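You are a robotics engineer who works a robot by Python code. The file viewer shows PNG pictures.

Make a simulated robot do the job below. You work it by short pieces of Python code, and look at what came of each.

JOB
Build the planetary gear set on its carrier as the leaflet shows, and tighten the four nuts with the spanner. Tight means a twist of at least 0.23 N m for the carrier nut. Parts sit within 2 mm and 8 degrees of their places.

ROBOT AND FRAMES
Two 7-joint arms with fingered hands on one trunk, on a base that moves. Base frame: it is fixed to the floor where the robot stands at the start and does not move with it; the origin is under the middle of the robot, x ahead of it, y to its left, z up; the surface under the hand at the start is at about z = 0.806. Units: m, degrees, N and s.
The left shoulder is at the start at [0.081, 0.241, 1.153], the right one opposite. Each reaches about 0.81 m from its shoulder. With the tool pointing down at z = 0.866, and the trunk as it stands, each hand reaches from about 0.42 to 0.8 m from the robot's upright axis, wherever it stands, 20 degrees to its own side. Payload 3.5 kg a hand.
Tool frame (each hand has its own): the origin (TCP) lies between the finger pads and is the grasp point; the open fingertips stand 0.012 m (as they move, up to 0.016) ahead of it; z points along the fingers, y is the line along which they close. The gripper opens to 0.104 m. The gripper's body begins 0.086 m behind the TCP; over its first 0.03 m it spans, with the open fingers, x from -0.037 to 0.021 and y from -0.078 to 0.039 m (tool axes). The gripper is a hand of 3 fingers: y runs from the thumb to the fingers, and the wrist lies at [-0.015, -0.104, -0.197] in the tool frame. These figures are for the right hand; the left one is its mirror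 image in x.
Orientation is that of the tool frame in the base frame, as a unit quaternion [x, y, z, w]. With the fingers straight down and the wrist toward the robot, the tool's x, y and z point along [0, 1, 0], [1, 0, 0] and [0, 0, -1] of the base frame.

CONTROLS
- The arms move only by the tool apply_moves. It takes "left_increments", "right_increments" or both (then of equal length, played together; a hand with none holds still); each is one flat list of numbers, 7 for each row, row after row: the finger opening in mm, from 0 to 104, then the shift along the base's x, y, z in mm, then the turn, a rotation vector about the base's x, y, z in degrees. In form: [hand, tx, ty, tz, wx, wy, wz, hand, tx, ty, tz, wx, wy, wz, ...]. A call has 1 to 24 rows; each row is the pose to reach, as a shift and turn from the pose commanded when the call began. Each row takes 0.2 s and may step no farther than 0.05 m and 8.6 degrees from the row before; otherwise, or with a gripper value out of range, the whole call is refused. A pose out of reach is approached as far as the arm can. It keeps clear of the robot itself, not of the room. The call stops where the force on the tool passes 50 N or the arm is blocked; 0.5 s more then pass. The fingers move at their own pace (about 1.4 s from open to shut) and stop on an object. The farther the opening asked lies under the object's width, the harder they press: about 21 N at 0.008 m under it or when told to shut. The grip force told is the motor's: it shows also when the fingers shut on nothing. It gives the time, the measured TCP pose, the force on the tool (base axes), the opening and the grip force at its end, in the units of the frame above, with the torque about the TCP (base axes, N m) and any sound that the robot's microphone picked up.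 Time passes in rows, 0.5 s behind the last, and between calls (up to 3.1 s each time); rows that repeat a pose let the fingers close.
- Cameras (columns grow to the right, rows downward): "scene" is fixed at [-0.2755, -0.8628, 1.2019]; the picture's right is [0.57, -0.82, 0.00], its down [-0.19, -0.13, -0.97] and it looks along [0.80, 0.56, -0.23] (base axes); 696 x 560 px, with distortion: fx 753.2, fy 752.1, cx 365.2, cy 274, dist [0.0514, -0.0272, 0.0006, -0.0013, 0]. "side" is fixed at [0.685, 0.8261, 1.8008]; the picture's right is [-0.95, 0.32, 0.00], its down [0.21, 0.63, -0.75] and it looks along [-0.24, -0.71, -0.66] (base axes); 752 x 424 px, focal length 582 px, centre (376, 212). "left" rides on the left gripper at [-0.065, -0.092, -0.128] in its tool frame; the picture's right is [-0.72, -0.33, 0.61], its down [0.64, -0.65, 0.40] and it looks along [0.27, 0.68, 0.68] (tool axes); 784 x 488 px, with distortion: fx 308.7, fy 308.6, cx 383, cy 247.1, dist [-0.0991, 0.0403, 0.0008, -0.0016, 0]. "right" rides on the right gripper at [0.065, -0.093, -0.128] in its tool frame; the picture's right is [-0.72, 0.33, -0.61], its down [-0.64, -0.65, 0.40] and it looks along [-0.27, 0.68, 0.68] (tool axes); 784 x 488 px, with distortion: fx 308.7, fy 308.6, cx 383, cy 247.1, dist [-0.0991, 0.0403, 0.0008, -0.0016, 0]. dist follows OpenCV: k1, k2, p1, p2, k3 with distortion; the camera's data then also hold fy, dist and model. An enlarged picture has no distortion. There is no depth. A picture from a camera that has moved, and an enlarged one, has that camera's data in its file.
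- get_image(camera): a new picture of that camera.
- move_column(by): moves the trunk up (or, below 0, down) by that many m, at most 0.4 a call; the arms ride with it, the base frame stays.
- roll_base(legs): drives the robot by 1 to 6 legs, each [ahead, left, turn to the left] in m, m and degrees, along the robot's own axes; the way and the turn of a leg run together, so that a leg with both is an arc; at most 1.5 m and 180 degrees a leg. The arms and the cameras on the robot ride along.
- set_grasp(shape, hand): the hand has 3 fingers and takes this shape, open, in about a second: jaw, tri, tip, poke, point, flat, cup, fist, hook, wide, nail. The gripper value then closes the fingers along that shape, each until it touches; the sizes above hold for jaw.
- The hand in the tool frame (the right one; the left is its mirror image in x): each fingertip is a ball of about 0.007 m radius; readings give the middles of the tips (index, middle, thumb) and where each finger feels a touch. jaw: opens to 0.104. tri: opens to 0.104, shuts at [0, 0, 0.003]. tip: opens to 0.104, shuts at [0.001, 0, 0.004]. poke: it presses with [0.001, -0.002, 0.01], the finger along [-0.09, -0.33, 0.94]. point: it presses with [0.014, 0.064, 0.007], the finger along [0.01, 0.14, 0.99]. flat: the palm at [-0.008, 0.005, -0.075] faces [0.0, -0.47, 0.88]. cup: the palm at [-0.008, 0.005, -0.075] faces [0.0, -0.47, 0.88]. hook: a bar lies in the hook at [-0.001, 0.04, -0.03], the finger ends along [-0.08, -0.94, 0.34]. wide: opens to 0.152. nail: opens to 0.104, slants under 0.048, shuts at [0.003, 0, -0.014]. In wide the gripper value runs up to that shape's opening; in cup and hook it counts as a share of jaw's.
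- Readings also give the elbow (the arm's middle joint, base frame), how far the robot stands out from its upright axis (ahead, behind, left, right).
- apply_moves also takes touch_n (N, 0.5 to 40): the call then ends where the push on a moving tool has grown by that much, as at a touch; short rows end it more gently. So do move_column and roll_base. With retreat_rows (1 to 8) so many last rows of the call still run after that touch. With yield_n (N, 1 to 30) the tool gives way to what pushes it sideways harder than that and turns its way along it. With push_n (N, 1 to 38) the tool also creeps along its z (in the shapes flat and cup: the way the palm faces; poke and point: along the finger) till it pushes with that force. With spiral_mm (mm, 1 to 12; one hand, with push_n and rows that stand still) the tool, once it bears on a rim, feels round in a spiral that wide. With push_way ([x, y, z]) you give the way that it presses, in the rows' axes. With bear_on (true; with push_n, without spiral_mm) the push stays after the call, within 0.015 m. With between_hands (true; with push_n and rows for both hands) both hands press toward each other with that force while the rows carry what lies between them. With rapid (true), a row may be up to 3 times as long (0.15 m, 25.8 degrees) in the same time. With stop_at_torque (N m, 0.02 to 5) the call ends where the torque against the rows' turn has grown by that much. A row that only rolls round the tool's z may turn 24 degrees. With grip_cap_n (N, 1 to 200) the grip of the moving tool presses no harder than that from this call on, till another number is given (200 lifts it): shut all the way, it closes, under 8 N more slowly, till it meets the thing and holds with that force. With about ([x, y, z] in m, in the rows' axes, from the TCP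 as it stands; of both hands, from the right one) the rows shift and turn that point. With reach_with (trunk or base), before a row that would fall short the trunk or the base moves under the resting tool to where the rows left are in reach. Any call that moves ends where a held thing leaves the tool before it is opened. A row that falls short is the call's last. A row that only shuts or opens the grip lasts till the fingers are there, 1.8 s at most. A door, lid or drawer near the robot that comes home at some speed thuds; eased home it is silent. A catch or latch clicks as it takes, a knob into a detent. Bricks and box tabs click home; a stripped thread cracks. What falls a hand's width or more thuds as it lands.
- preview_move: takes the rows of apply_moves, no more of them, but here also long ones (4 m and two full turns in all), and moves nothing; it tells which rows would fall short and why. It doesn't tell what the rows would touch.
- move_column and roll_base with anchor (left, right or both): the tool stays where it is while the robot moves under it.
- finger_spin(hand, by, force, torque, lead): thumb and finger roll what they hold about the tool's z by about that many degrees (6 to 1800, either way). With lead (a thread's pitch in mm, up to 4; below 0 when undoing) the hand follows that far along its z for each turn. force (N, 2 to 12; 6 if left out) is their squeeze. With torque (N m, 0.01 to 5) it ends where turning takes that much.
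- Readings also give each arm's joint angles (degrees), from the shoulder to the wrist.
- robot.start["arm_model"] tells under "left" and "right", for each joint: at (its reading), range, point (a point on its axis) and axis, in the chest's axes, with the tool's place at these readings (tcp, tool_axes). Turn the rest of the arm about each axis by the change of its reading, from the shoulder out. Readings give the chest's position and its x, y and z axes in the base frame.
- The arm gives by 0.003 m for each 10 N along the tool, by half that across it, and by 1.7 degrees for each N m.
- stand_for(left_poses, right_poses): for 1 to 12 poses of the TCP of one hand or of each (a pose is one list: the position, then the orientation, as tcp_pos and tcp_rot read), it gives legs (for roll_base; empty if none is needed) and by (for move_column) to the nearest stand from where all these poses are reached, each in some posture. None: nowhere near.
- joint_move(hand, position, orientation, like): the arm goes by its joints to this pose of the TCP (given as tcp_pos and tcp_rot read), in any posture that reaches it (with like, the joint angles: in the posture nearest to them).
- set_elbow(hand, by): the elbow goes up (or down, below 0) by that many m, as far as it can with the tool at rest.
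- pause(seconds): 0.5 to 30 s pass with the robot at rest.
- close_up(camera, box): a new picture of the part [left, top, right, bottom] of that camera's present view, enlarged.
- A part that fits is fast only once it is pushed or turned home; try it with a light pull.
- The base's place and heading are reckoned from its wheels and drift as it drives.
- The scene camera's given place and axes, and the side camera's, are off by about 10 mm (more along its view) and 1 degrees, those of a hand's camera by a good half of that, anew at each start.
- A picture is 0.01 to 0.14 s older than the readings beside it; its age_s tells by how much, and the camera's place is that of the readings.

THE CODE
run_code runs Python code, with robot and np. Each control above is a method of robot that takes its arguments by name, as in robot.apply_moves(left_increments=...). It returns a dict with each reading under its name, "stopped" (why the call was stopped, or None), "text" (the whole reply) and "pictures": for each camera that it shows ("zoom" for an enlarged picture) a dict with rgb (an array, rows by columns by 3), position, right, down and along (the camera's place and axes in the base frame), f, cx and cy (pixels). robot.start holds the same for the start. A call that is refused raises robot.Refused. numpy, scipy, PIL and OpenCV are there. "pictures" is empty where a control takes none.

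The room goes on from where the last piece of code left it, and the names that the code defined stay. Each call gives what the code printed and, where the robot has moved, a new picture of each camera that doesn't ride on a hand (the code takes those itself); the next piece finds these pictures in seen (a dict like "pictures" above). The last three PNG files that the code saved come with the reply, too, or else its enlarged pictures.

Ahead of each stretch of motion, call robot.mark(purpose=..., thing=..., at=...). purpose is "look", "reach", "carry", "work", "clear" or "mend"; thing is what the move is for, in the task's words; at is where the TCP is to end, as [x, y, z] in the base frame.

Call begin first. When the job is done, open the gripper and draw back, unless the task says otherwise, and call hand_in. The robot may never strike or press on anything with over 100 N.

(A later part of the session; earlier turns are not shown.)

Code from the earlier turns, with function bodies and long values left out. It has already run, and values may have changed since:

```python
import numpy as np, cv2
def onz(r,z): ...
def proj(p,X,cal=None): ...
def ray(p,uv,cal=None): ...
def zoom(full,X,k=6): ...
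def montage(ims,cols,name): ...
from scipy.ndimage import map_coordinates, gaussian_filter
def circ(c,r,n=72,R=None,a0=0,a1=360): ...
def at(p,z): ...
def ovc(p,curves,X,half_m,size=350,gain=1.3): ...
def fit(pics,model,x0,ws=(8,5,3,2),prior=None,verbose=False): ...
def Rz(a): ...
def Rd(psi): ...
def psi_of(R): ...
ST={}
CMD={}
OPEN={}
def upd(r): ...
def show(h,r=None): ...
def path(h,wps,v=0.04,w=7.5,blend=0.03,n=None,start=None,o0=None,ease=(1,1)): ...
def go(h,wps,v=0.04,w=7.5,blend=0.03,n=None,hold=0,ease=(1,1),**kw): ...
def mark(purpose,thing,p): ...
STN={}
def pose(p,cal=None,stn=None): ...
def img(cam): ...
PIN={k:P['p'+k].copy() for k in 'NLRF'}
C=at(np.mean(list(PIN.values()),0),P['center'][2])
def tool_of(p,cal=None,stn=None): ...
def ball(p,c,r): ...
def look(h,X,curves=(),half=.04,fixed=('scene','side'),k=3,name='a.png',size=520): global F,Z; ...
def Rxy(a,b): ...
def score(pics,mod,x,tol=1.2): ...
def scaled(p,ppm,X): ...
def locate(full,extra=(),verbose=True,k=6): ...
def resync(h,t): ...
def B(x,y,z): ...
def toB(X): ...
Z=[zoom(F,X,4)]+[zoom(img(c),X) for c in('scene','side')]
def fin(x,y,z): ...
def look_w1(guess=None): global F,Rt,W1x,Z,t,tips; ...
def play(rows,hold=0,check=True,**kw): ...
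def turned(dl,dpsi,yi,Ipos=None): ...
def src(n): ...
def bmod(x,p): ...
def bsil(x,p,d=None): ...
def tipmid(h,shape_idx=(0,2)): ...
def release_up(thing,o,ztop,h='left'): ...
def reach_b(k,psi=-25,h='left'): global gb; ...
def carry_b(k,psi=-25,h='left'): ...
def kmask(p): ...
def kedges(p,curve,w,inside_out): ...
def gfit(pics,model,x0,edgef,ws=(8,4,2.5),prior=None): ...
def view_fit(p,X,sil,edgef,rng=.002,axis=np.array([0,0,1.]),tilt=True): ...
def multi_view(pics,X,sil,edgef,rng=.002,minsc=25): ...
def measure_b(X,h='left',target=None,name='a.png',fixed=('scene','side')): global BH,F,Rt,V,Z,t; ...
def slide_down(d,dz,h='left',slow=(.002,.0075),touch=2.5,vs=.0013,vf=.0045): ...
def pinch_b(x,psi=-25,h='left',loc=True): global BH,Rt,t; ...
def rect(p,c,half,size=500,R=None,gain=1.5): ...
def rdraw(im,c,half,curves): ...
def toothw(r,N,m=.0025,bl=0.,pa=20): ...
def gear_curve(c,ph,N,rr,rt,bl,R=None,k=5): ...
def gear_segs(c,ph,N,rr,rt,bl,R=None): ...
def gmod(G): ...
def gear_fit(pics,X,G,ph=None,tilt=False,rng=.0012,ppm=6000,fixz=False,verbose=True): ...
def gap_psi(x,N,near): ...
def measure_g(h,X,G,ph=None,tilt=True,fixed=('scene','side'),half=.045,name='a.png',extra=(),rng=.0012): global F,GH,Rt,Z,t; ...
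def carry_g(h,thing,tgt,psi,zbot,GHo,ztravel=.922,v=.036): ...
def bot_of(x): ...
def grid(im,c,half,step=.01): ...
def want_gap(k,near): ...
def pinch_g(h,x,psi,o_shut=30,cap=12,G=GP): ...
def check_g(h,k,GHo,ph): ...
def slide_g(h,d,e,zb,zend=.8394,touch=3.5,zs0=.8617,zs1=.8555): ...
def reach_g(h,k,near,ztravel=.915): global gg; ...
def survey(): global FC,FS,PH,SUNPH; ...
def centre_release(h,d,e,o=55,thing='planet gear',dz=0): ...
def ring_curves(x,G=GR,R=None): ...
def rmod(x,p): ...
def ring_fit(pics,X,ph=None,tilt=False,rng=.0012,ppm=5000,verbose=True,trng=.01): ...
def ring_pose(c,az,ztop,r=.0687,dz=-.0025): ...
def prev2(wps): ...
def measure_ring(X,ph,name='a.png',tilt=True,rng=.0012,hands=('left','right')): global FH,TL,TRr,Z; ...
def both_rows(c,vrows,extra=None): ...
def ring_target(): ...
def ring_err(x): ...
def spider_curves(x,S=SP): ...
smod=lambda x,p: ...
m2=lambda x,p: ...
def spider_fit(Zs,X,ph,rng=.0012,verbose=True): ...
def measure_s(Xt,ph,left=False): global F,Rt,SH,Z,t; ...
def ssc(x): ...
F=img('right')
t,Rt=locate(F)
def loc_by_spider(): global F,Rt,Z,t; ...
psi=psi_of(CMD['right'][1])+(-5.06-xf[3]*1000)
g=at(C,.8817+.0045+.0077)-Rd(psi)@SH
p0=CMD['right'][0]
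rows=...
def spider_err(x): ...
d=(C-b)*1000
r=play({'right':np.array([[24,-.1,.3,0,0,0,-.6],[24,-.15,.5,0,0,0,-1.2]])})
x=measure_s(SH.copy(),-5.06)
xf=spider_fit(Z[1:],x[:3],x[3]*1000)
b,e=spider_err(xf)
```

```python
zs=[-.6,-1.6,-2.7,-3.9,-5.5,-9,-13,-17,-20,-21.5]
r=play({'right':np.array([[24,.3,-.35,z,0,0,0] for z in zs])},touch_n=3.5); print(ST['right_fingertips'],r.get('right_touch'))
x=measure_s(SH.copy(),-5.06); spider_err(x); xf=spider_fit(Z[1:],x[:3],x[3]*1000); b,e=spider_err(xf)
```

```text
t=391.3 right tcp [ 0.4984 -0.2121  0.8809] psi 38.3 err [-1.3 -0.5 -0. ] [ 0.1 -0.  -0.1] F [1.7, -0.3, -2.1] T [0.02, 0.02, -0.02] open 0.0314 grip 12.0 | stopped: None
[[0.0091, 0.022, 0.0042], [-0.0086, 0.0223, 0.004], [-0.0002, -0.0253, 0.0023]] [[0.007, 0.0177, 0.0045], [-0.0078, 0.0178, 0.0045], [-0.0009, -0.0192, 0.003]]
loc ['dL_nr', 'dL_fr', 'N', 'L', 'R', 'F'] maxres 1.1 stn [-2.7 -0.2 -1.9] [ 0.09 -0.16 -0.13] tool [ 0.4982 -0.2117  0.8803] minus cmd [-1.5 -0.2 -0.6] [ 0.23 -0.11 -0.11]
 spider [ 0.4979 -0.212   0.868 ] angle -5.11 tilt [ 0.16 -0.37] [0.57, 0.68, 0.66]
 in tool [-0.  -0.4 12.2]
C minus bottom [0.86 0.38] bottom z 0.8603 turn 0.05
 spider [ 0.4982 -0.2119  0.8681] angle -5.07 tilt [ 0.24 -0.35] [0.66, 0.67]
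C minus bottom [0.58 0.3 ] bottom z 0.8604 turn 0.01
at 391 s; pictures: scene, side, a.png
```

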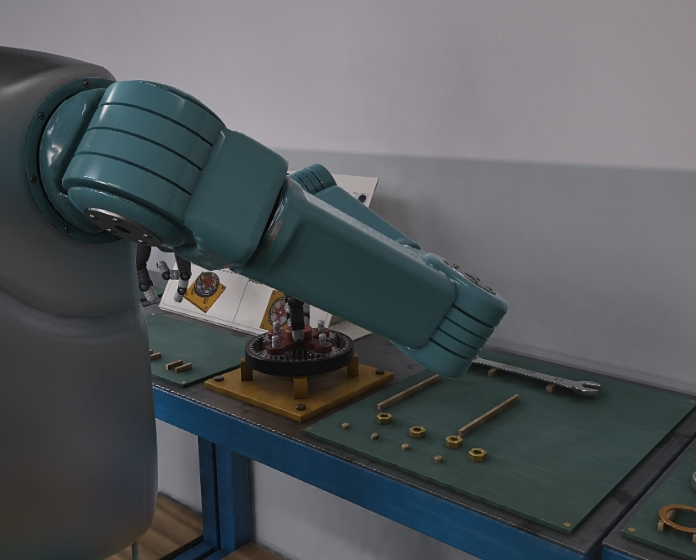

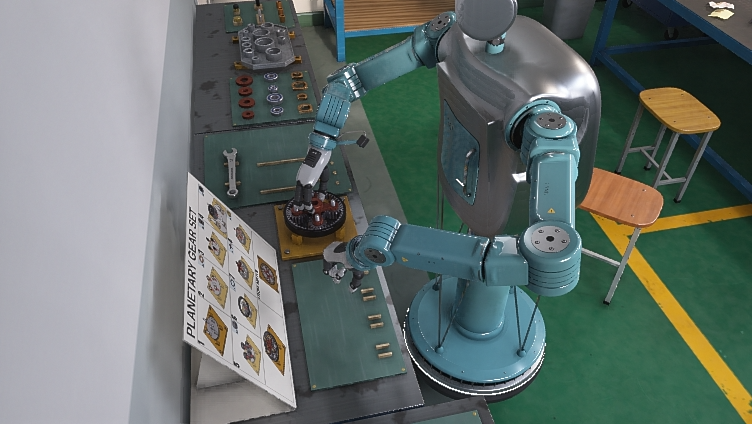

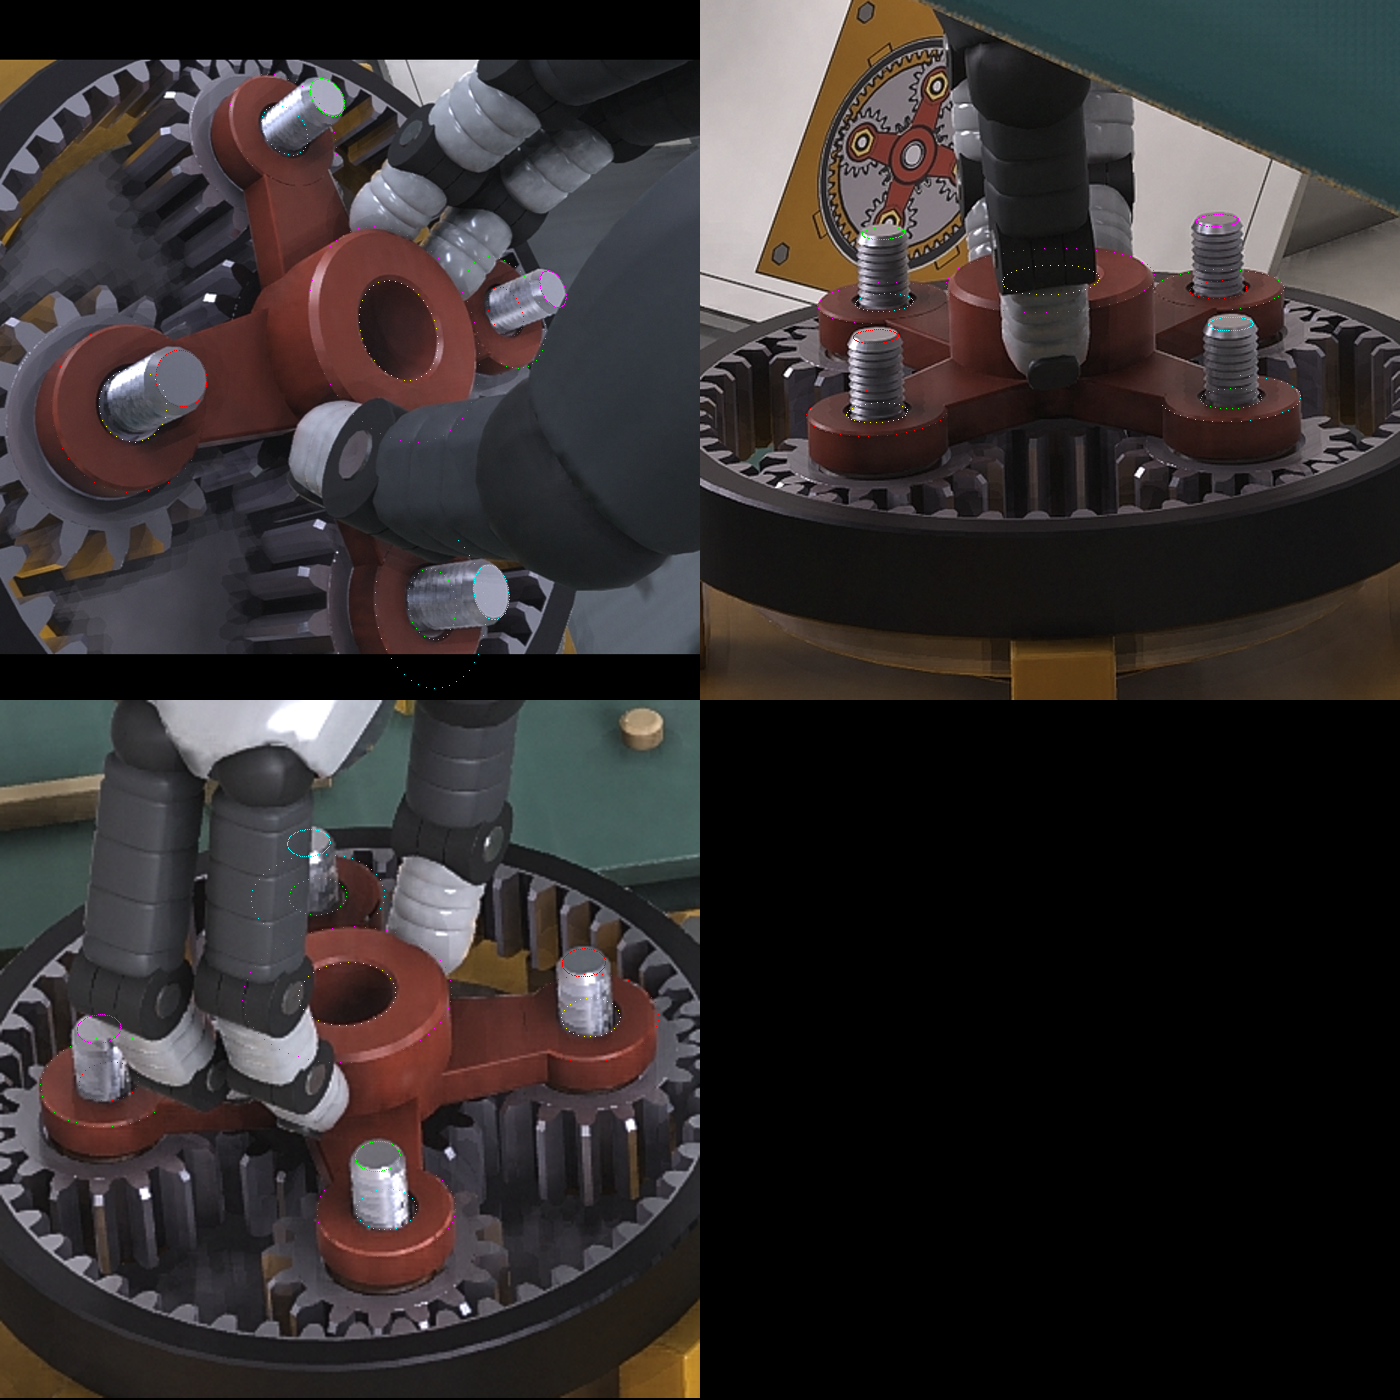

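```python
FS=img('side'); FC=img('scene')
NUT0=[onz(ray(FC,uv),.8145) for uv in((384,415.5),(417,429),(454,439),(478,452))]; print(NUT0)
ims=[]
for X in NUT0:
    for f in(FC,FS): ims.append(ovc(zoom(f,X),[X[None]],X-[0,0,.003],.016,size=380,gain=1.4))
montage(ims,4,'a.png')
```

```text
[array([ 0.4449, -0.3885,  0.8145]), array([ 0.4344, -0.4419,  0.8145]), array([ 0.4351, -0.4905,  0.8145]), array([ 0.4213, -0.5274,  0.8145])]
at 391 s; pictures: a.png
```

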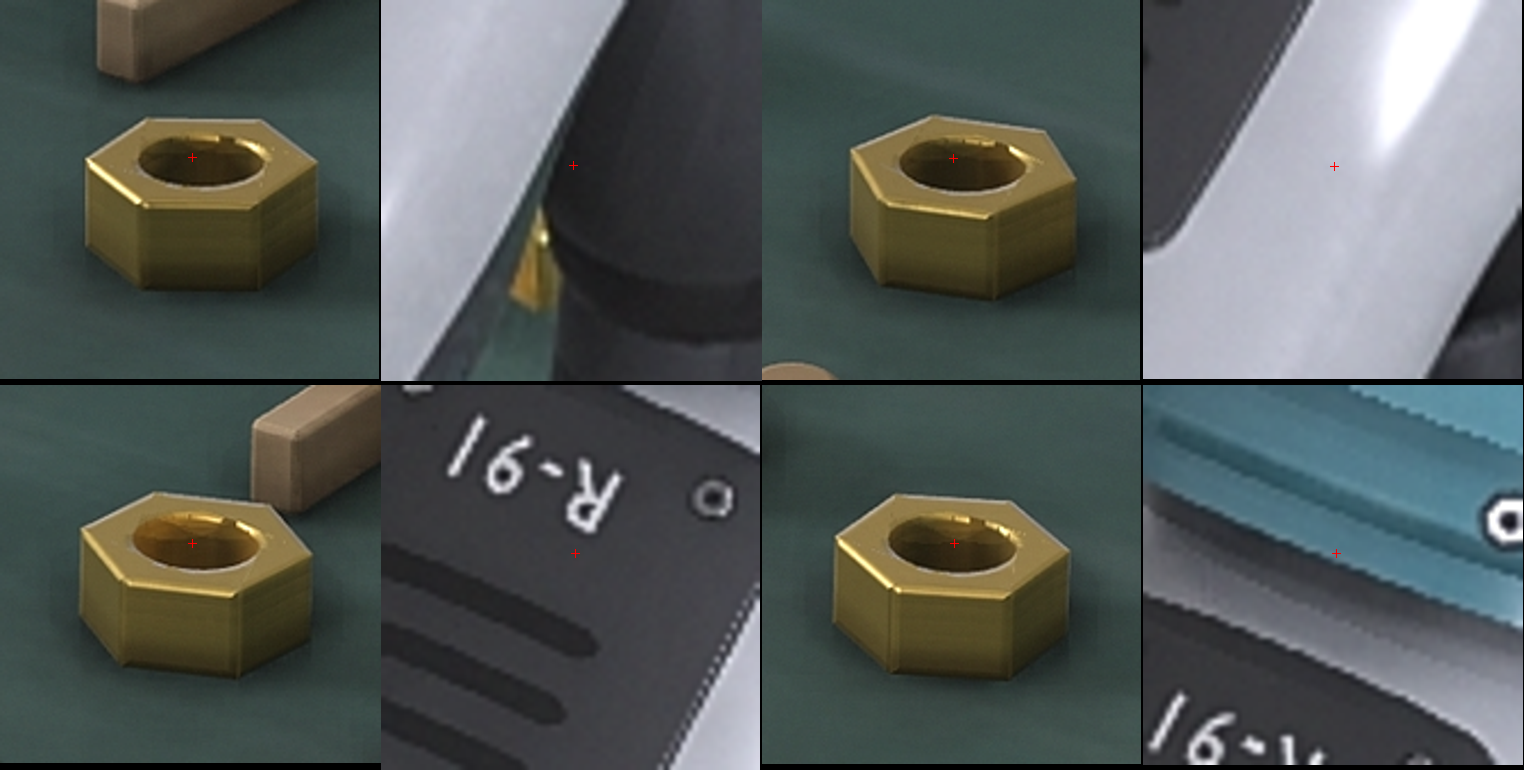

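```python
NS=dict(af=.017,h=.0084,ri=.0053)
def nut_R(x): return (Rxy(x[4]*10,x[5]*10) if len(x)>4 else np.eye(3))@Rz(x[3]*1000)   # x[3]: azimuth of a flat's normal
def nut_verts(x,S=NS):
    R=nut_R(x); a=np.radians(30+60*np.arange(6)); rc=S['af']/2/np.cos(np.pi/6)-.0001; q=np.c_[rc*np.cos(a),rc*np.sin(a),0*a]
    return x[:3]+(q+[0,0,S['h']/2-.00015])@R.T,x[:3]+(q-[0,0,S['h']/2-.00015])@R.T,R
def nut_model(xref,S=NS,hole=True,inner=True):
    cache={}
    def m(x,p,S=S):
        x=np.array(x,float); key=id(p)
        if key not in cache:
            o,_=pose(p); R=nut_R(xref); a=np.radians(60+60*np.arange(6)); nn=np.c_[np.cos(a),np.sin(a),0*a]@R.T
            cache[key]=[bool(n@(o-xref[:3]-n*.0085)>0) for n in nn]   # face i lies between vertices i and i+1
        vis=cache[key]; T,Bt,R=nut_verts(x,S); seg=lambda A,B_,n=9:A+(B_-A)*np.linspace(.12,.88,n)[:,None]; out=[]
        for i in range(6):
            j=(i+1)%6
            if not vis[i] or inner: out.append(seg(T[i],T[j]))
            if vis[i]: out.append(seg(Bt[i],Bt[j]))
            if vis[i]!=vis[i-1]: out.append(seg(T[i],Bt[i]))
        if hole: out.append(circ(x[:3]+R[:,2]*S['h']/2,S['ri'],36,R))
        return out
    return m
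def nut_search(pics,X,ang=None,rng=.0012,tilt=False,fixz=True,n=150,it=6,trng=.05):
    ES=[]
    for p in pics:
        g=gaussian_filter(np.sqrt(p['rgb'].astype(float)*255),(1.5,1.5,0)); gy,gx=np.gradient(g,axis=(0,1)); ES.append((gx,gy))
    def sc(x):
        m=nut_model(x); s=0
        for p,(gx,gy) in zip(pics,ES):
            cs=m(x,p); U=proj(p,np.vstack(cs)); Tn=[]; k=0
            for c in cs: u=U[k:k+len(c)]; k+=len(c); Tn.append(np.gradient(u,axis=0))
            tt=np.vstack(Tn); tt/=np.linalg.norm(tt,axis=1)[:,None]+1e-9
            iu=np.clip(np.round(U[:,0]).astype(int),0,gx.shape[1]-1); iv=np.clip(np.round(U[:,1]).astype(int),0,gx.shape[0]-1)
            s+=np.minimum(np.linalg.norm(gx[iv,iu]*tt[:,1:]-gy[iv,iu]*tt[:,:1],axis=1),7).mean()
        return s
    rs=np.random.RandomState(2); tt=trng/10 if tilt else 1e-7; mu=np.r_[X,(30 if ang is None else ang)/1000,0,0]; sd=np.array([rng,rng,1e-7 if fixz else rng,(20 if ang is None else 4)/1000,tt,tt])
    for k in range(it):
        S=mu+sd*rs.randn(n,6); v=np.array([sc(s) for s in S]); b=S[np.argsort(-v)[:10]]; mu=b[0]*.4+b.mean(0)*.6; sd=b.std(0)*1.05+np.array([6e-5,6e-5,0 if fixz else 6e-5,6e-4,tt/12,tt/12])
    return mu
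def nut_fit(Zs,X,ang=None,rng=.0012,tilt=False,fixz=True,ppm=7000,verbose=True,hole=True):
    pics=[scaled(q,ppm,X) for q in Zs]; mu=nut_search(pics,X,ang,rng,tilt,fixz); m=nut_model(mu,hole=hole)
    pr=lambda x:[(x[2]-X[2])/(2e-5 if fixz else .003),x[4]*10/(.06 if tilt else 1e-4),x[5]*10/(.06 if tilt else 1e-4)]
    x=fit(pics,m,mu,ws=(4,3,2),prior=pr); ss=[round(float(score([p],m,x)),2) for p in pics]
    if verbose: print(' nut',x[:3].round(4),'flat az %.1f'%(x[3]*1000%60),('tilt',np.degrees(x[4:]*10).round(1)) if tilt else '',ss)
    return x,ss
NUT=[]; ims=[]
for X in NUT0:
    X=at(X,.8104); z=zoom(FC,X); x,ss=nut_fit([z],X); m=nut_model(x); q=scaled(z,9000,X)
    m2=lambda y,p:m([y[0],y[1],.8062+y[4]/2,y[2],0,0],p,dict(af=y[3],h=y[4],ri=y[5]))
    y=fit([q],m2,[x[0],x[1],x[3],*NS.values()],ws=(4,3,2)); print((y*1000).round(2)); NUT.append(np.array([y[0],y[1],.8062+y[4]/2,y[2]%.06,0,0]))
    ims.append(ovc(z,m2(y,q),X,.014,size=380,gain=1.4))
montage(ims,4,'a.png')
```

```text
nut [ 0.4449 -0.3894  0.8104] flat az 31.5  [0.79]
[ 445.24 -389.14   31.82   17.33    8.15    5.22]
 nut [ 0.4339 -0.443   0.8104] flat az 16.7  [0.85]
[ 434.18 -442.88   14.95   17.33    8.22    5.29]
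 nut [ 0.4356 -0.4904  0.8104] flat az 19.7  [0.83]
[ 435.9  -490.28   18.4    17.35    8.19    5.27]
 nut [ 0.4213 -0.5272  0.8104] flat az 25.6  [0.8]
[ 421.73 -527.     25.73   17.39    8.09    5.25]
at 391 s; pictures: a.png
```

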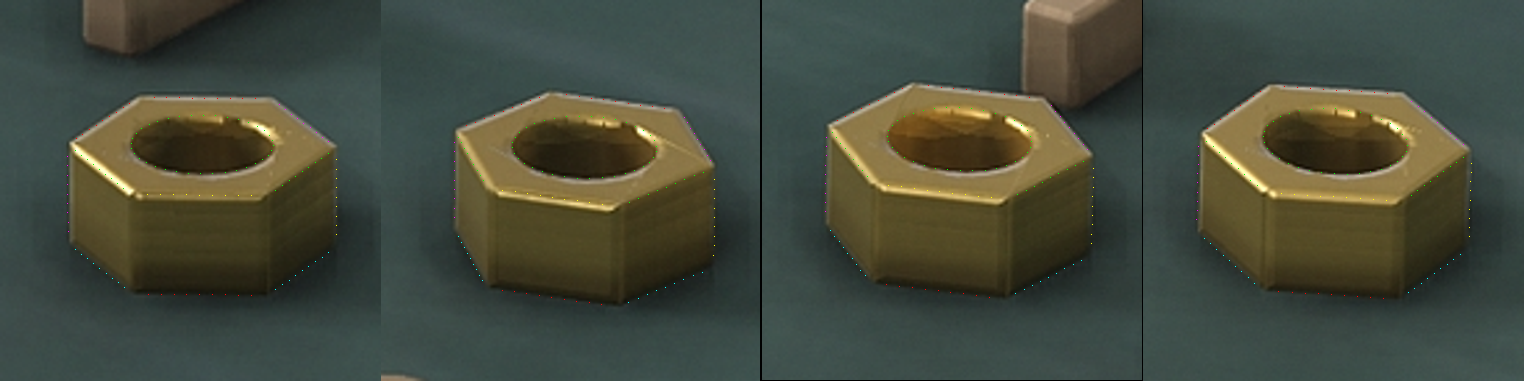

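```python
NS.update(af=.0173,h=.00815,ri=.00525)
X=np.array([.44,-.455,.8135]); z=zoom(FC,X,3.5); im=grid(rect(z,X,.11,900,gain=1.5),X,.11,.02)
cur=[]
for n in NUT:
    for a in(0,60,120):
        R=Rz(n[3]*1000+a); cur.append(at(n,.8135)+np.array([[s,0,0] for s in np.linspace(-.045,.045,60)])@R.T)
rdraw(im,X,.11,cur).save('a.png')
```

```text
at 391 s; pictures: a.png
```

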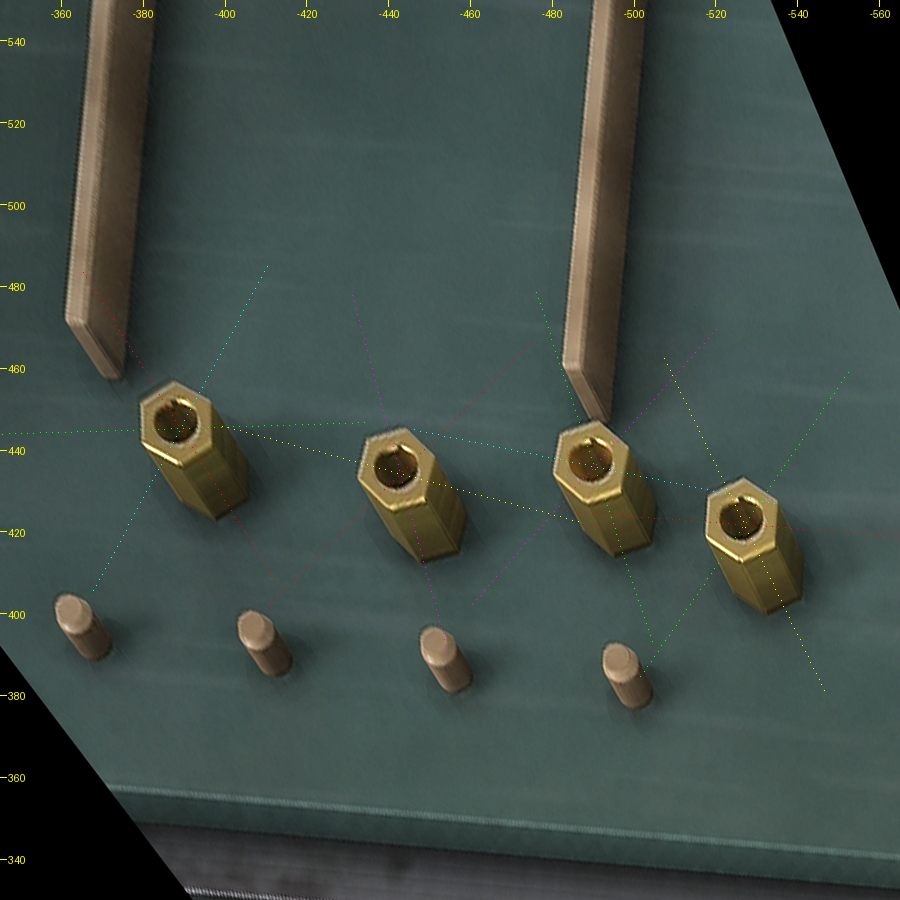

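```python
mark('clear','spider',at(CMD['right'][0],.92))
r=play({'right':np.array([[24,.4,.2,-.5,0,0,0],[52,.4,.2,-.5,0,0,0]])})
NAIL=np.array([.0022,-.0008,0]); n=NUT[3]; psiR=n[3]*1000; gR=at(n,.7995)-Rd(psiR)@NAIL; p0=CMD['right'][0]
mark('reach','nut',gR)
r=go('right',[(at(p0,.92),None,None),(at(p0,.92)*.5+at(gR,.92)*.5,None,None),(at(gR,.875),psiR,None),(at(gR,.842),psiR,None)],v=.04,blend=.025,grip_cap_n=200)
r=upd(robot.set_grasp(shape='nail',hand='right')); OPEN['right']=104; show('right'); print(ST['right_fingertips'])
FS=img('side'); FC=img('scene'); X=at(C,.868); Zs=[zoom(FC,X,5),zoom(FS,X,6)]
xs=spider_fit(Zs,X,-5.06); print(((xs[:3]-X)*1000).round(2)); montage([ovc(q,smod(xs,q),X,.08,size=640,gain=1.4) for q in Zs],2,'b.png')
t,Rt,tips=look('right',n[:3]+[0,0,.01],nut_model(n)(n,FC),half=.06,size=520); resync('right',t)
```

```text
t=392.7 right tcp [ 0.4984 -0.2121  0.8808] psi 38.3 err [-0.2 -0.6  1. ] [ 0.1 -0.  -0.1] F [0.2, -0.2, 0.7] T [0.0, -0.02, 0.0] open 0.0487 grip 0.0 | stopped: None
t=395.9 right tcp [ 0.4248 -0.5292  0.8427] psi 25.8 err [ 1.4 -0.6  0.7] [-0.  -0.   0.1] F [-0.2, 0.2, -0.4] T [0.01, 0.0, 0.0] open 0.0487 grip 0.0 | stopped: None
t=396.8 right tcp [ 0.4249 -0.5292  0.843 ] psi 25.8 err [ 1.5 -0.6  1. ] [-0.1 -0.1  0.1] F [-0.1, -0.6, -0.9] T [0.0, 0.03, 0.01] open 0.094 grip 0.1 | stopped: None
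[[0.001, 0.0548, 0.0027], [-0.0097, -0.0041, -0.0428], [-0.0007, -0.0581, 0.0021]]
 spider [ 0.4982 -0.2118  0.8679] angle -4.94 tilt [ 0.1  -0.14] [0.81, 0.81]
[-0.6  -0.22 -0.1 ]
loc ['dR_nl'] maxres 0.0 stn [-0.5 -0.4 -0.8] [-0.03  0.02  0.01] tool [ 0.4246 -0.5295  0.8431] minus cmd [ 1.2 -0.9  1.1] [-0.09  0.   -0.  ]
at 403 s; pictures: scene, side, b.png, a.png
```

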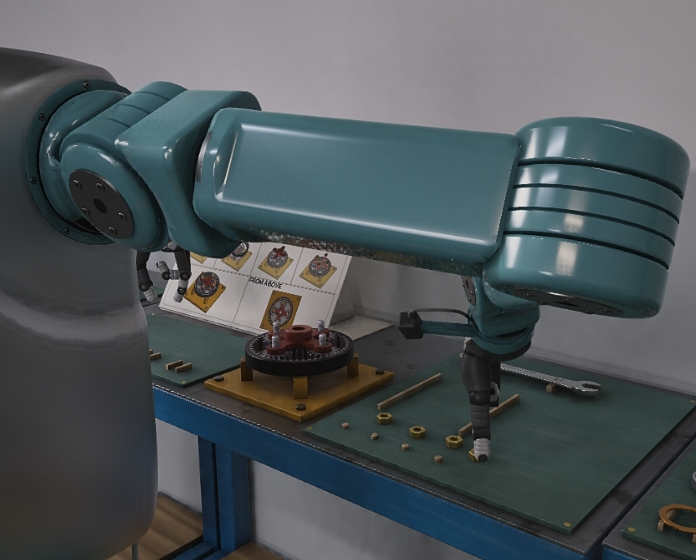

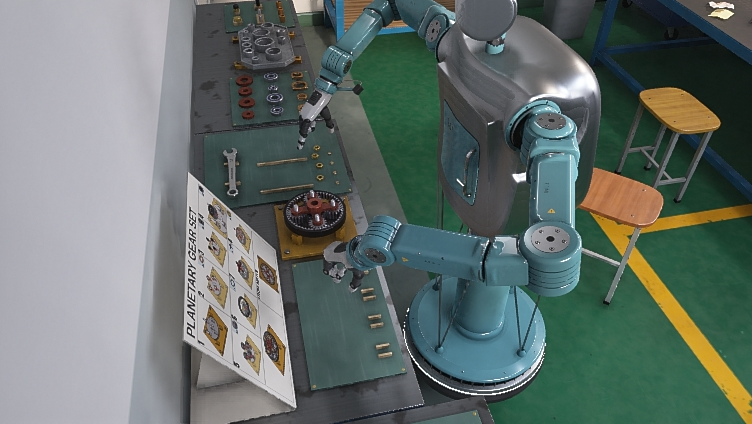

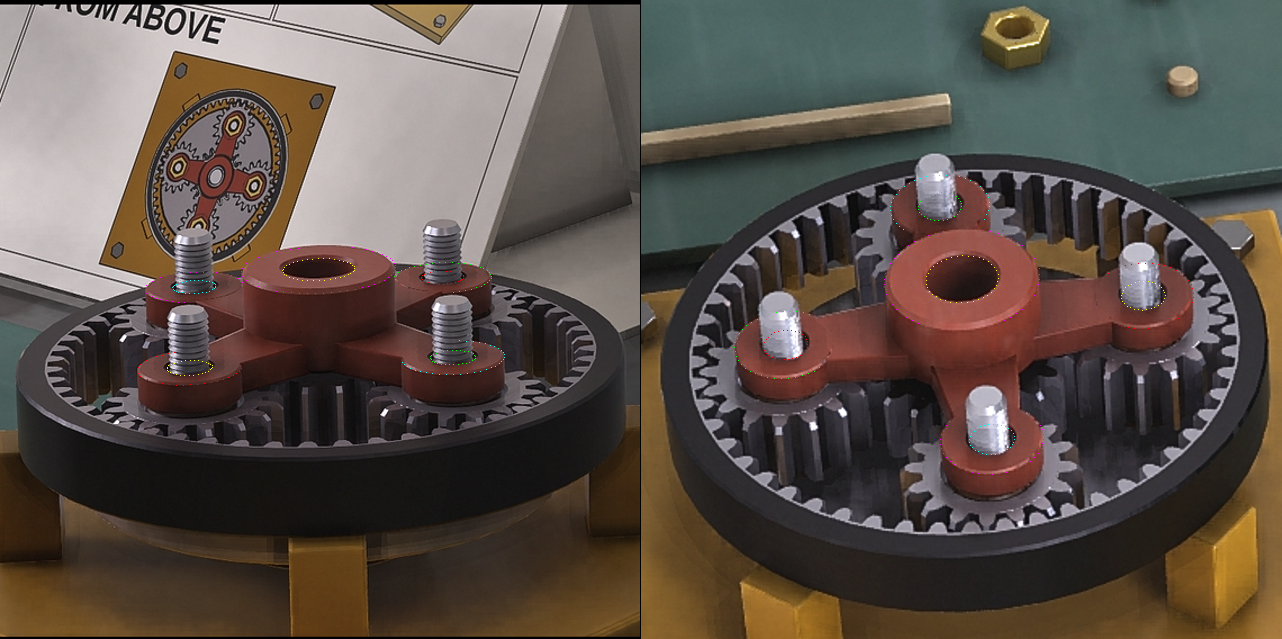

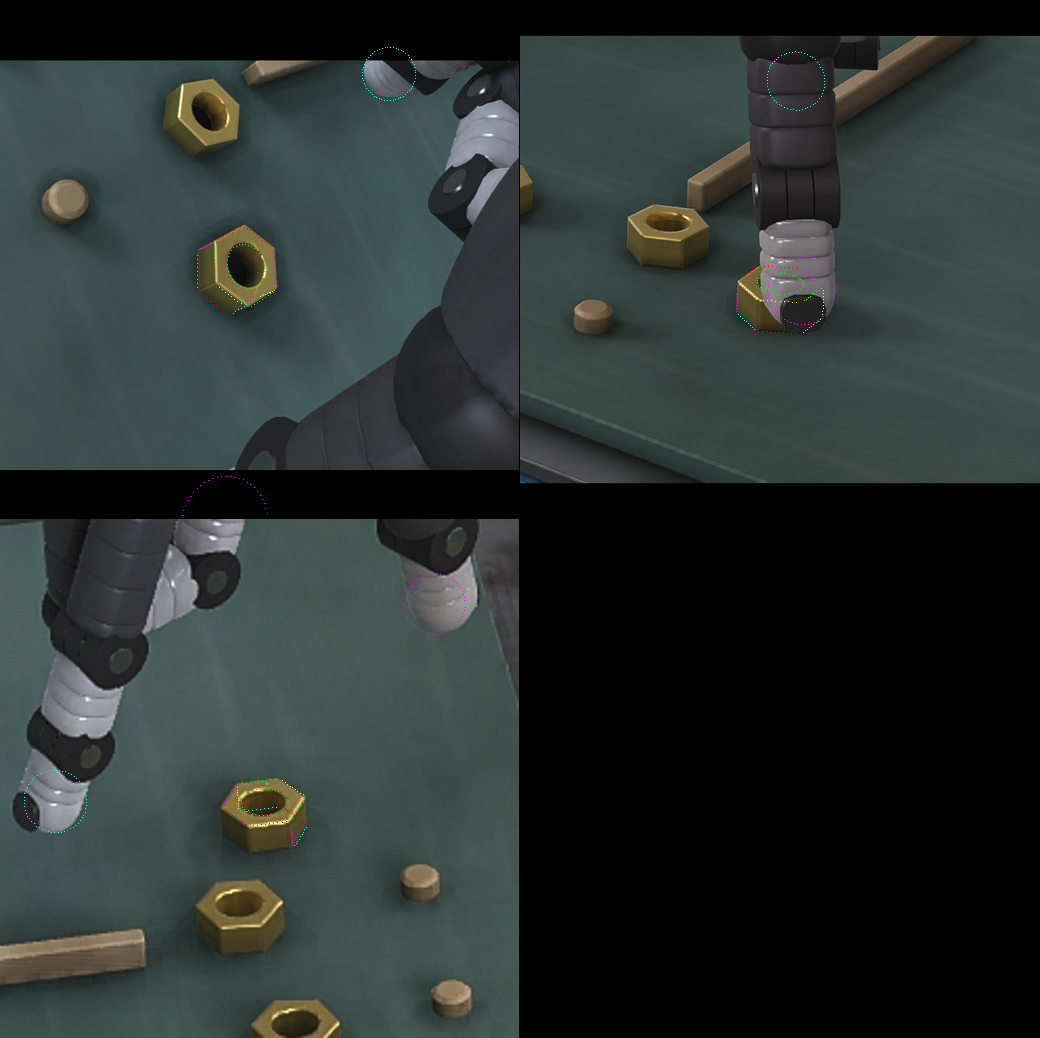

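```python
d=(gR-CMD['right'][0])*1000; z0=CMD['right'][0][2]
zs=[.841,.838,.835,.832,.829,.825,.818,.810,.8040]; os_=[86,68,50,32,27,27,27,27,27]
r=play({'right':np.array([[o,d[0]*min(1,(i+1)/3),d[1]*min(1,(i+1)/3),(z-z0)*1000,0,0,0] for i,(o,z) in enumerate(zip(os_,zs))])}); print(ST['right_fingertips'],r.get('right_touch'))
def loc_by_nut(n,name='a.png'):
    global F,Z,t,Rt
    F=img('right'); t,Rt=locate(F); z=zoom(F,n[:3],4.5)
    x,ss=nut_fit([z],n[:3],n[3]*1000,rng=.001); print(' seen off',((x[:3]-n[:3])*1000).round(2))
    if ss[0]>.5: STN[F['st']][:3]-=x[:3]-n[:3]
    t,Rt=tool_of(F); resync('right',t); tips=t+F['tips']@Rt.T; Z=[z]+[zoom(img(c),n[:3]) for c in('scene','side')]
    print(' nut in tool',(Rt.T@(n[:3]-t)*1000).round(1),'tool z %.4f'%t[2])
    montage([ovc(q,nut_model(n)(n,q)+[ball(q,t_,.007) for t_ in tips[[0,2]]],n[:3]+[0,0,.003],.032,size=520,gain=1.4) for q in Z],3,name)
loc_by_nut(n)
```

```text
t=407.7 right tcp [ 0.4223 -0.5294  0.8033] psi 25.8 err [-1.1 -0.8 -0.7] [-0.  -0.   0.1] F [0.4, 0.9, -0.6] T [-0.02, -0.01, 0.0] open 0.0279 grip 0.0 | stopped: None
[[0.0019, 0.0212, -0.0142], [-0.0096, -0.0044, -0.0473], [0.0015, -0.0219, -0.0147]] None
loc [] maxres 0.0 stn [0. 0. 0.] [0. 0. 0.] tool [ 0.4232 -0.5282  0.8036] minus cmd [-0.2  0.4 -0.4] [0.09 0.09 0.13]
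 nut [ 0.4231 -0.5265  0.8102] flat az 25.5  [0.86]
 seen off [1.34 0.47 0.  ]
 nut in tool [ 1.6  0.6 -6.6] tool z 0.8036
at 408 s; pictures: scene, side, a.png
```

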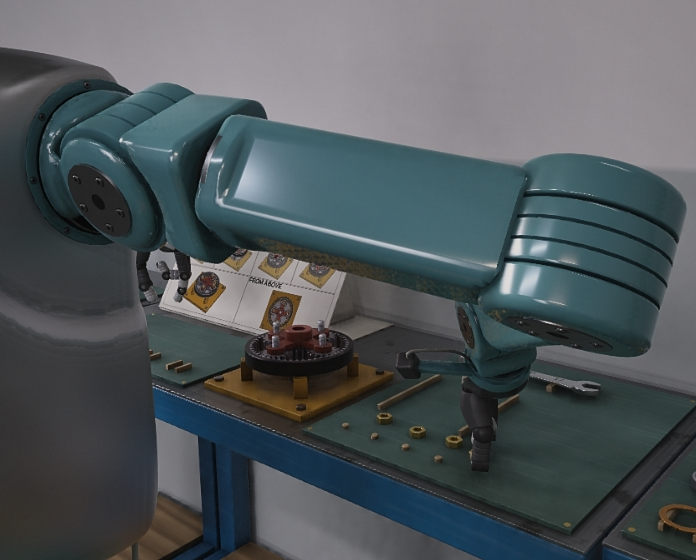

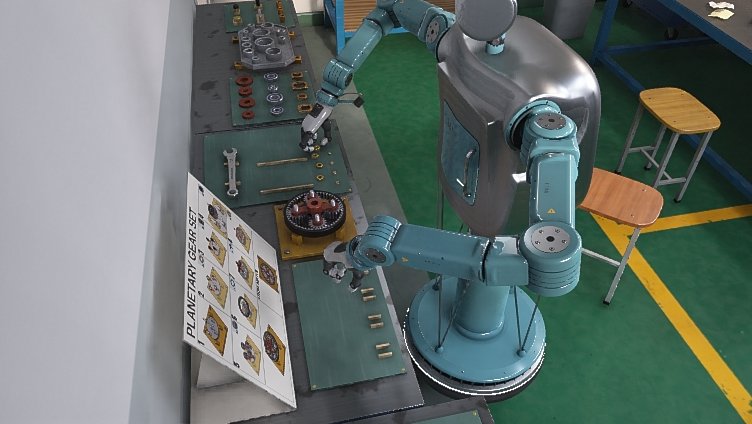

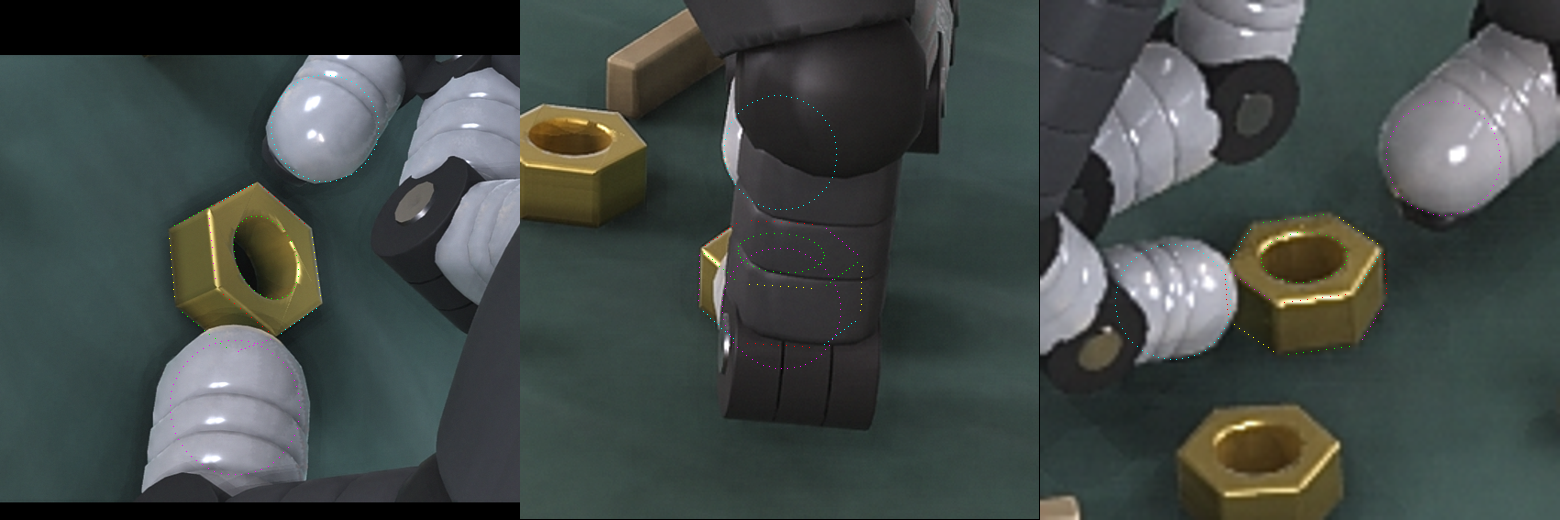

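```python
def nail_pick(n,cap=5):
    R=CMD['right'][1]; g=at(n,.8010)-R@NAIL; print('corr',((g-CMD['right'][0])*1000).round(1))
    r=go('right',[(g,None,None)],n=2,hold=2,push_n=3,push_way=[0,0,-1],grip_cap_n=cap); print(ST['right_fingertips'],r.get('right_touch'),r.get('right_mean force'))
    r=play({'right':np.zeros((3,7))},push_n=3,push_way=[0,0,-1],grip_cap_n=cap); print(ST['right_fingertips'],r.get('right_touch'))
    return r
r=nail_pick(n)
mark('carry','nut',at(PIN['R'],.875))
r=play({'right':np.array([[0,0,0,z,0,0,0.] for z in(4,10,16)])}); print(ST['right_fingertips'],r.get('right_touch'))
def measure_n(Xt,ang,target=None,name='a.png',cams=('scene','side'),hole=True,rng=.001,half=.025):
    global F,Z,t,Rt,NH
    F=img('right'); t,Rt=locate(F); resync('right',t); X=t+Rt@Xt if np.linalg.norm(Xt)<.1 else np.array(Xt)
    Z=[zoom(F,X,4.5)]+[zoom(img(c),X) for c in cams]
    x,ss=nut_fit(Z,X,ang,rng=rng,tilt=True,fixz=False,hole=hole); NH=Rt.T@(x[:3]-t); print(' in tool',(NH*1000).round(1),'flat minus psi %.1f'%((x[3]*1000-psi_of(Rt)+30)%60-30))
    if target is not None:
        b=x[:3]-nut_R(x)[:,2]*.004; print(' stud minus bottom',((target-b)*1000).round(2))
    tips=t+F['tips']@Rt.T
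    montage([ovc(q,nut_model(x)(x,q)+[ball(q,t_,.007) for t_ in tips[[0,2]]]+([circ(target,.004)] if target is not None else []),X,half,size=520,gain=1.4) for q in Z],3,name); return x
x=measure_n(np.array([.0022,-.0008,-.0108]),n[3]*1000)
```

```text
corr [ 1.6  0.  -2.6]
t=409.0 right tcp [ 0.4242 -0.5277  0.7983] psi 25.8 err [ 0.8  0.9 -2.7] [ 0.  -0.2  0.1] F [0.7, -0.1, 3.3] T [0.04, -0.05, 0.03] open 0.0277 grip 0.1 | stopped: None
[[0.0018, 0.02, -0.0139], [-0.0096, -0.0044, -0.0473], [0.0015, -0.0219, -0.0147]] [[0.0057, 0.0154, -0.0069], None, [0.0026, -0.0221, -0.0067]] [0.44, -0.24, 3.28]
t=410.1 right tcp [ 0.4237 -0.528   0.7981] psi 25.8 err [-0.5 -0.3 -0.2] [-0.1  0.1 -0. ] F [0.2, 0.6, 1.9] T [0.02, 0.0, -0.01] open 0.0159 grip 5.1 | stopped: None
[[0.0029, 0.0139, -0.0151], [-0.0086, -0.0043, -0.0483], [0.0023, -0.0165, -0.0168]] [[0.0047, 0.0133, -0.01], None, [0.0026, -0.0085, -0.0157]]
t=411.1 right tcp [ 0.4227 -0.5284  0.813 ] psi 25.8 err [-1.  -0.4 -1.1] [-0.   0.2 -0. ] F [-0.2, 0.2, 0.4] T [-0.01, -0.02, 0.04] open 0.013 grip 4.8 | stopped: None
[[0.0034, 0.0131, -0.0143], [-0.0084, -0.0035, -0.0557], [0.0018, -0.0152, -0.0148]] [[0.0025, 0.0087, -0.0144], None, [0.0018, -0.0099, -0.0147]]
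loc [] maxres 0.0 stn [0. 0. 0.] [0. 0. 0.] tool [ 0.4239 -0.5274  0.8153] minus cmd [0.2 0.6 1.2] [ 0.07 -0.02  0.04]
 nut [ 0.4226 -0.5259  0.8261] flat az 25.9 ('tilt', array([-1.4,  2.9])) [0.66, 0.15, 0.8]
 in tool [  2.   -0.6 -10.8] flat minus psi 0.0
at 411 s; pictures: scene, side, a.png
```

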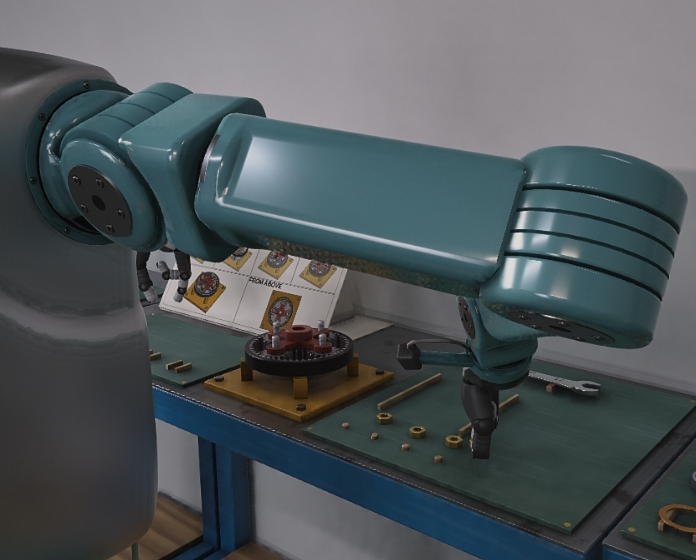

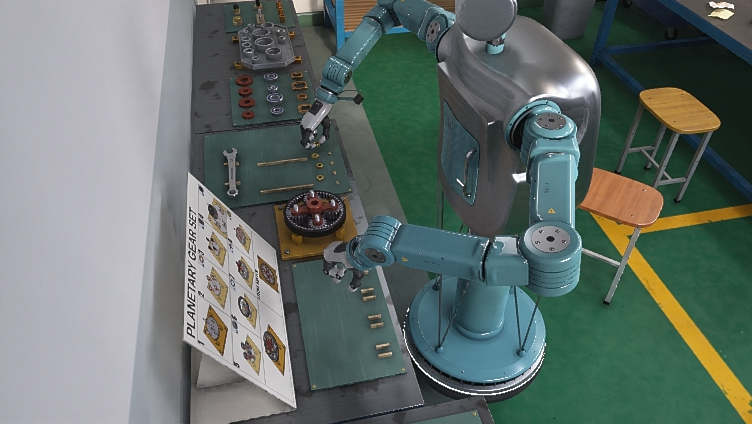

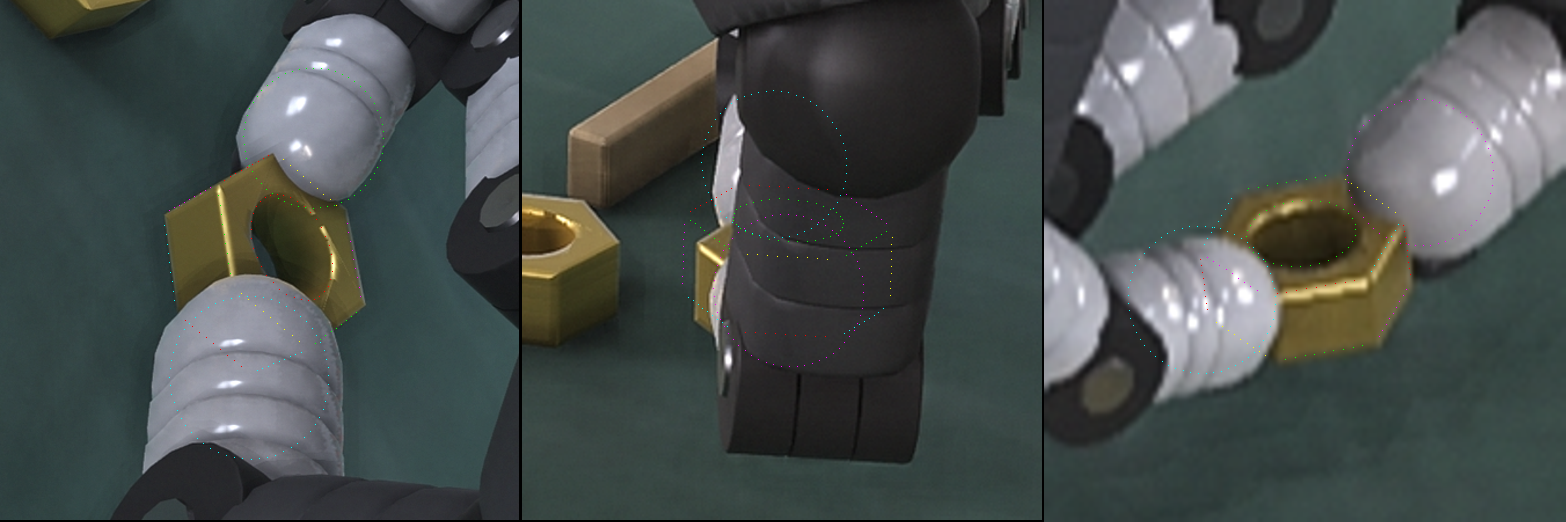

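```python
def carry_n(k,psi,NHo,gap=.004):
    pin=PIN[k]; g=at(pin,pin[2]+gap+.004)-Rd(psi)@NHo; p0=CMD['right'][0]
    d=at(g,0)-at(p0,0); d/=np.linalg.norm(d)
    rows=path('right',[(at(p0,.845)+d*.005,None,None),(at(p0,.898)+d*.06,None,None),(at(g,.898),psi,None),(g,psi,None)],v=.028,blend=.025); print(len(rows))
    r=play({'right':rows}); print(ST['right_fingertips'],r.get('right_touch'),ST['right_joint angles']); return r
k='R'; pin=PIN[k]; NHo=NH.copy()
r=carry_n(k,32,NHo)
if not r['stopped']: x=measure_n(NHo,32,pin)
print(ST['text'][ST['text'].find('right joints allow'):][:70] if 'right joints allow' in ST['text'] else '')
```

```text
16
t=414.6 right tcp [ 0.497  -0.2586  0.878 ] psi 31.6 err [ 0.6 -0.9 -0.9] [ 0.1  0.1 -0.4] F [-0.2, 0.7, 0.0] T [0.03, -0.03, 0.01] open 0.0123 grip 5.2 | stopped: None
[[0.0034, 0.0131, -0.0143], [-0.0094, -0.003, -0.0567], [0.0027, -0.0149, -0.0158]] [[0.0037, 0.0079, -0.0137], None, [0.0028, -0.0092, -0.0154]] [59.9, 31.5, -57.6, 116.1, 40.1, -80.9, 35.8]
loc ['dL_nr', 'dL_fr', 'N', 'L', 'F'] maxres 1.4 stn [-1.8 -0.4 -2.2] [ 0.12 -0.1  -0.1 ] tool [ 0.496  -0.2581  0.8769] minus cmd [-0.4 -0.3 -1.9] [ 0.18  0.08 -0.34]
 nut [ 0.4935 -0.2566  0.8887] flat az 31.2 ('tilt', array([-1.6, -0.6])) [0.64, 0.23, 0.74]
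 in tool [  2.6  -1.3 -11.8] flat minus psi -0.5
 stud minus bottom [ 1.29  0.32 -3.04]
right joints allow a turn about the tool's z of: [50.0, -200.0]
trunk
at 415 s; pictures: scene, side, a.png
```

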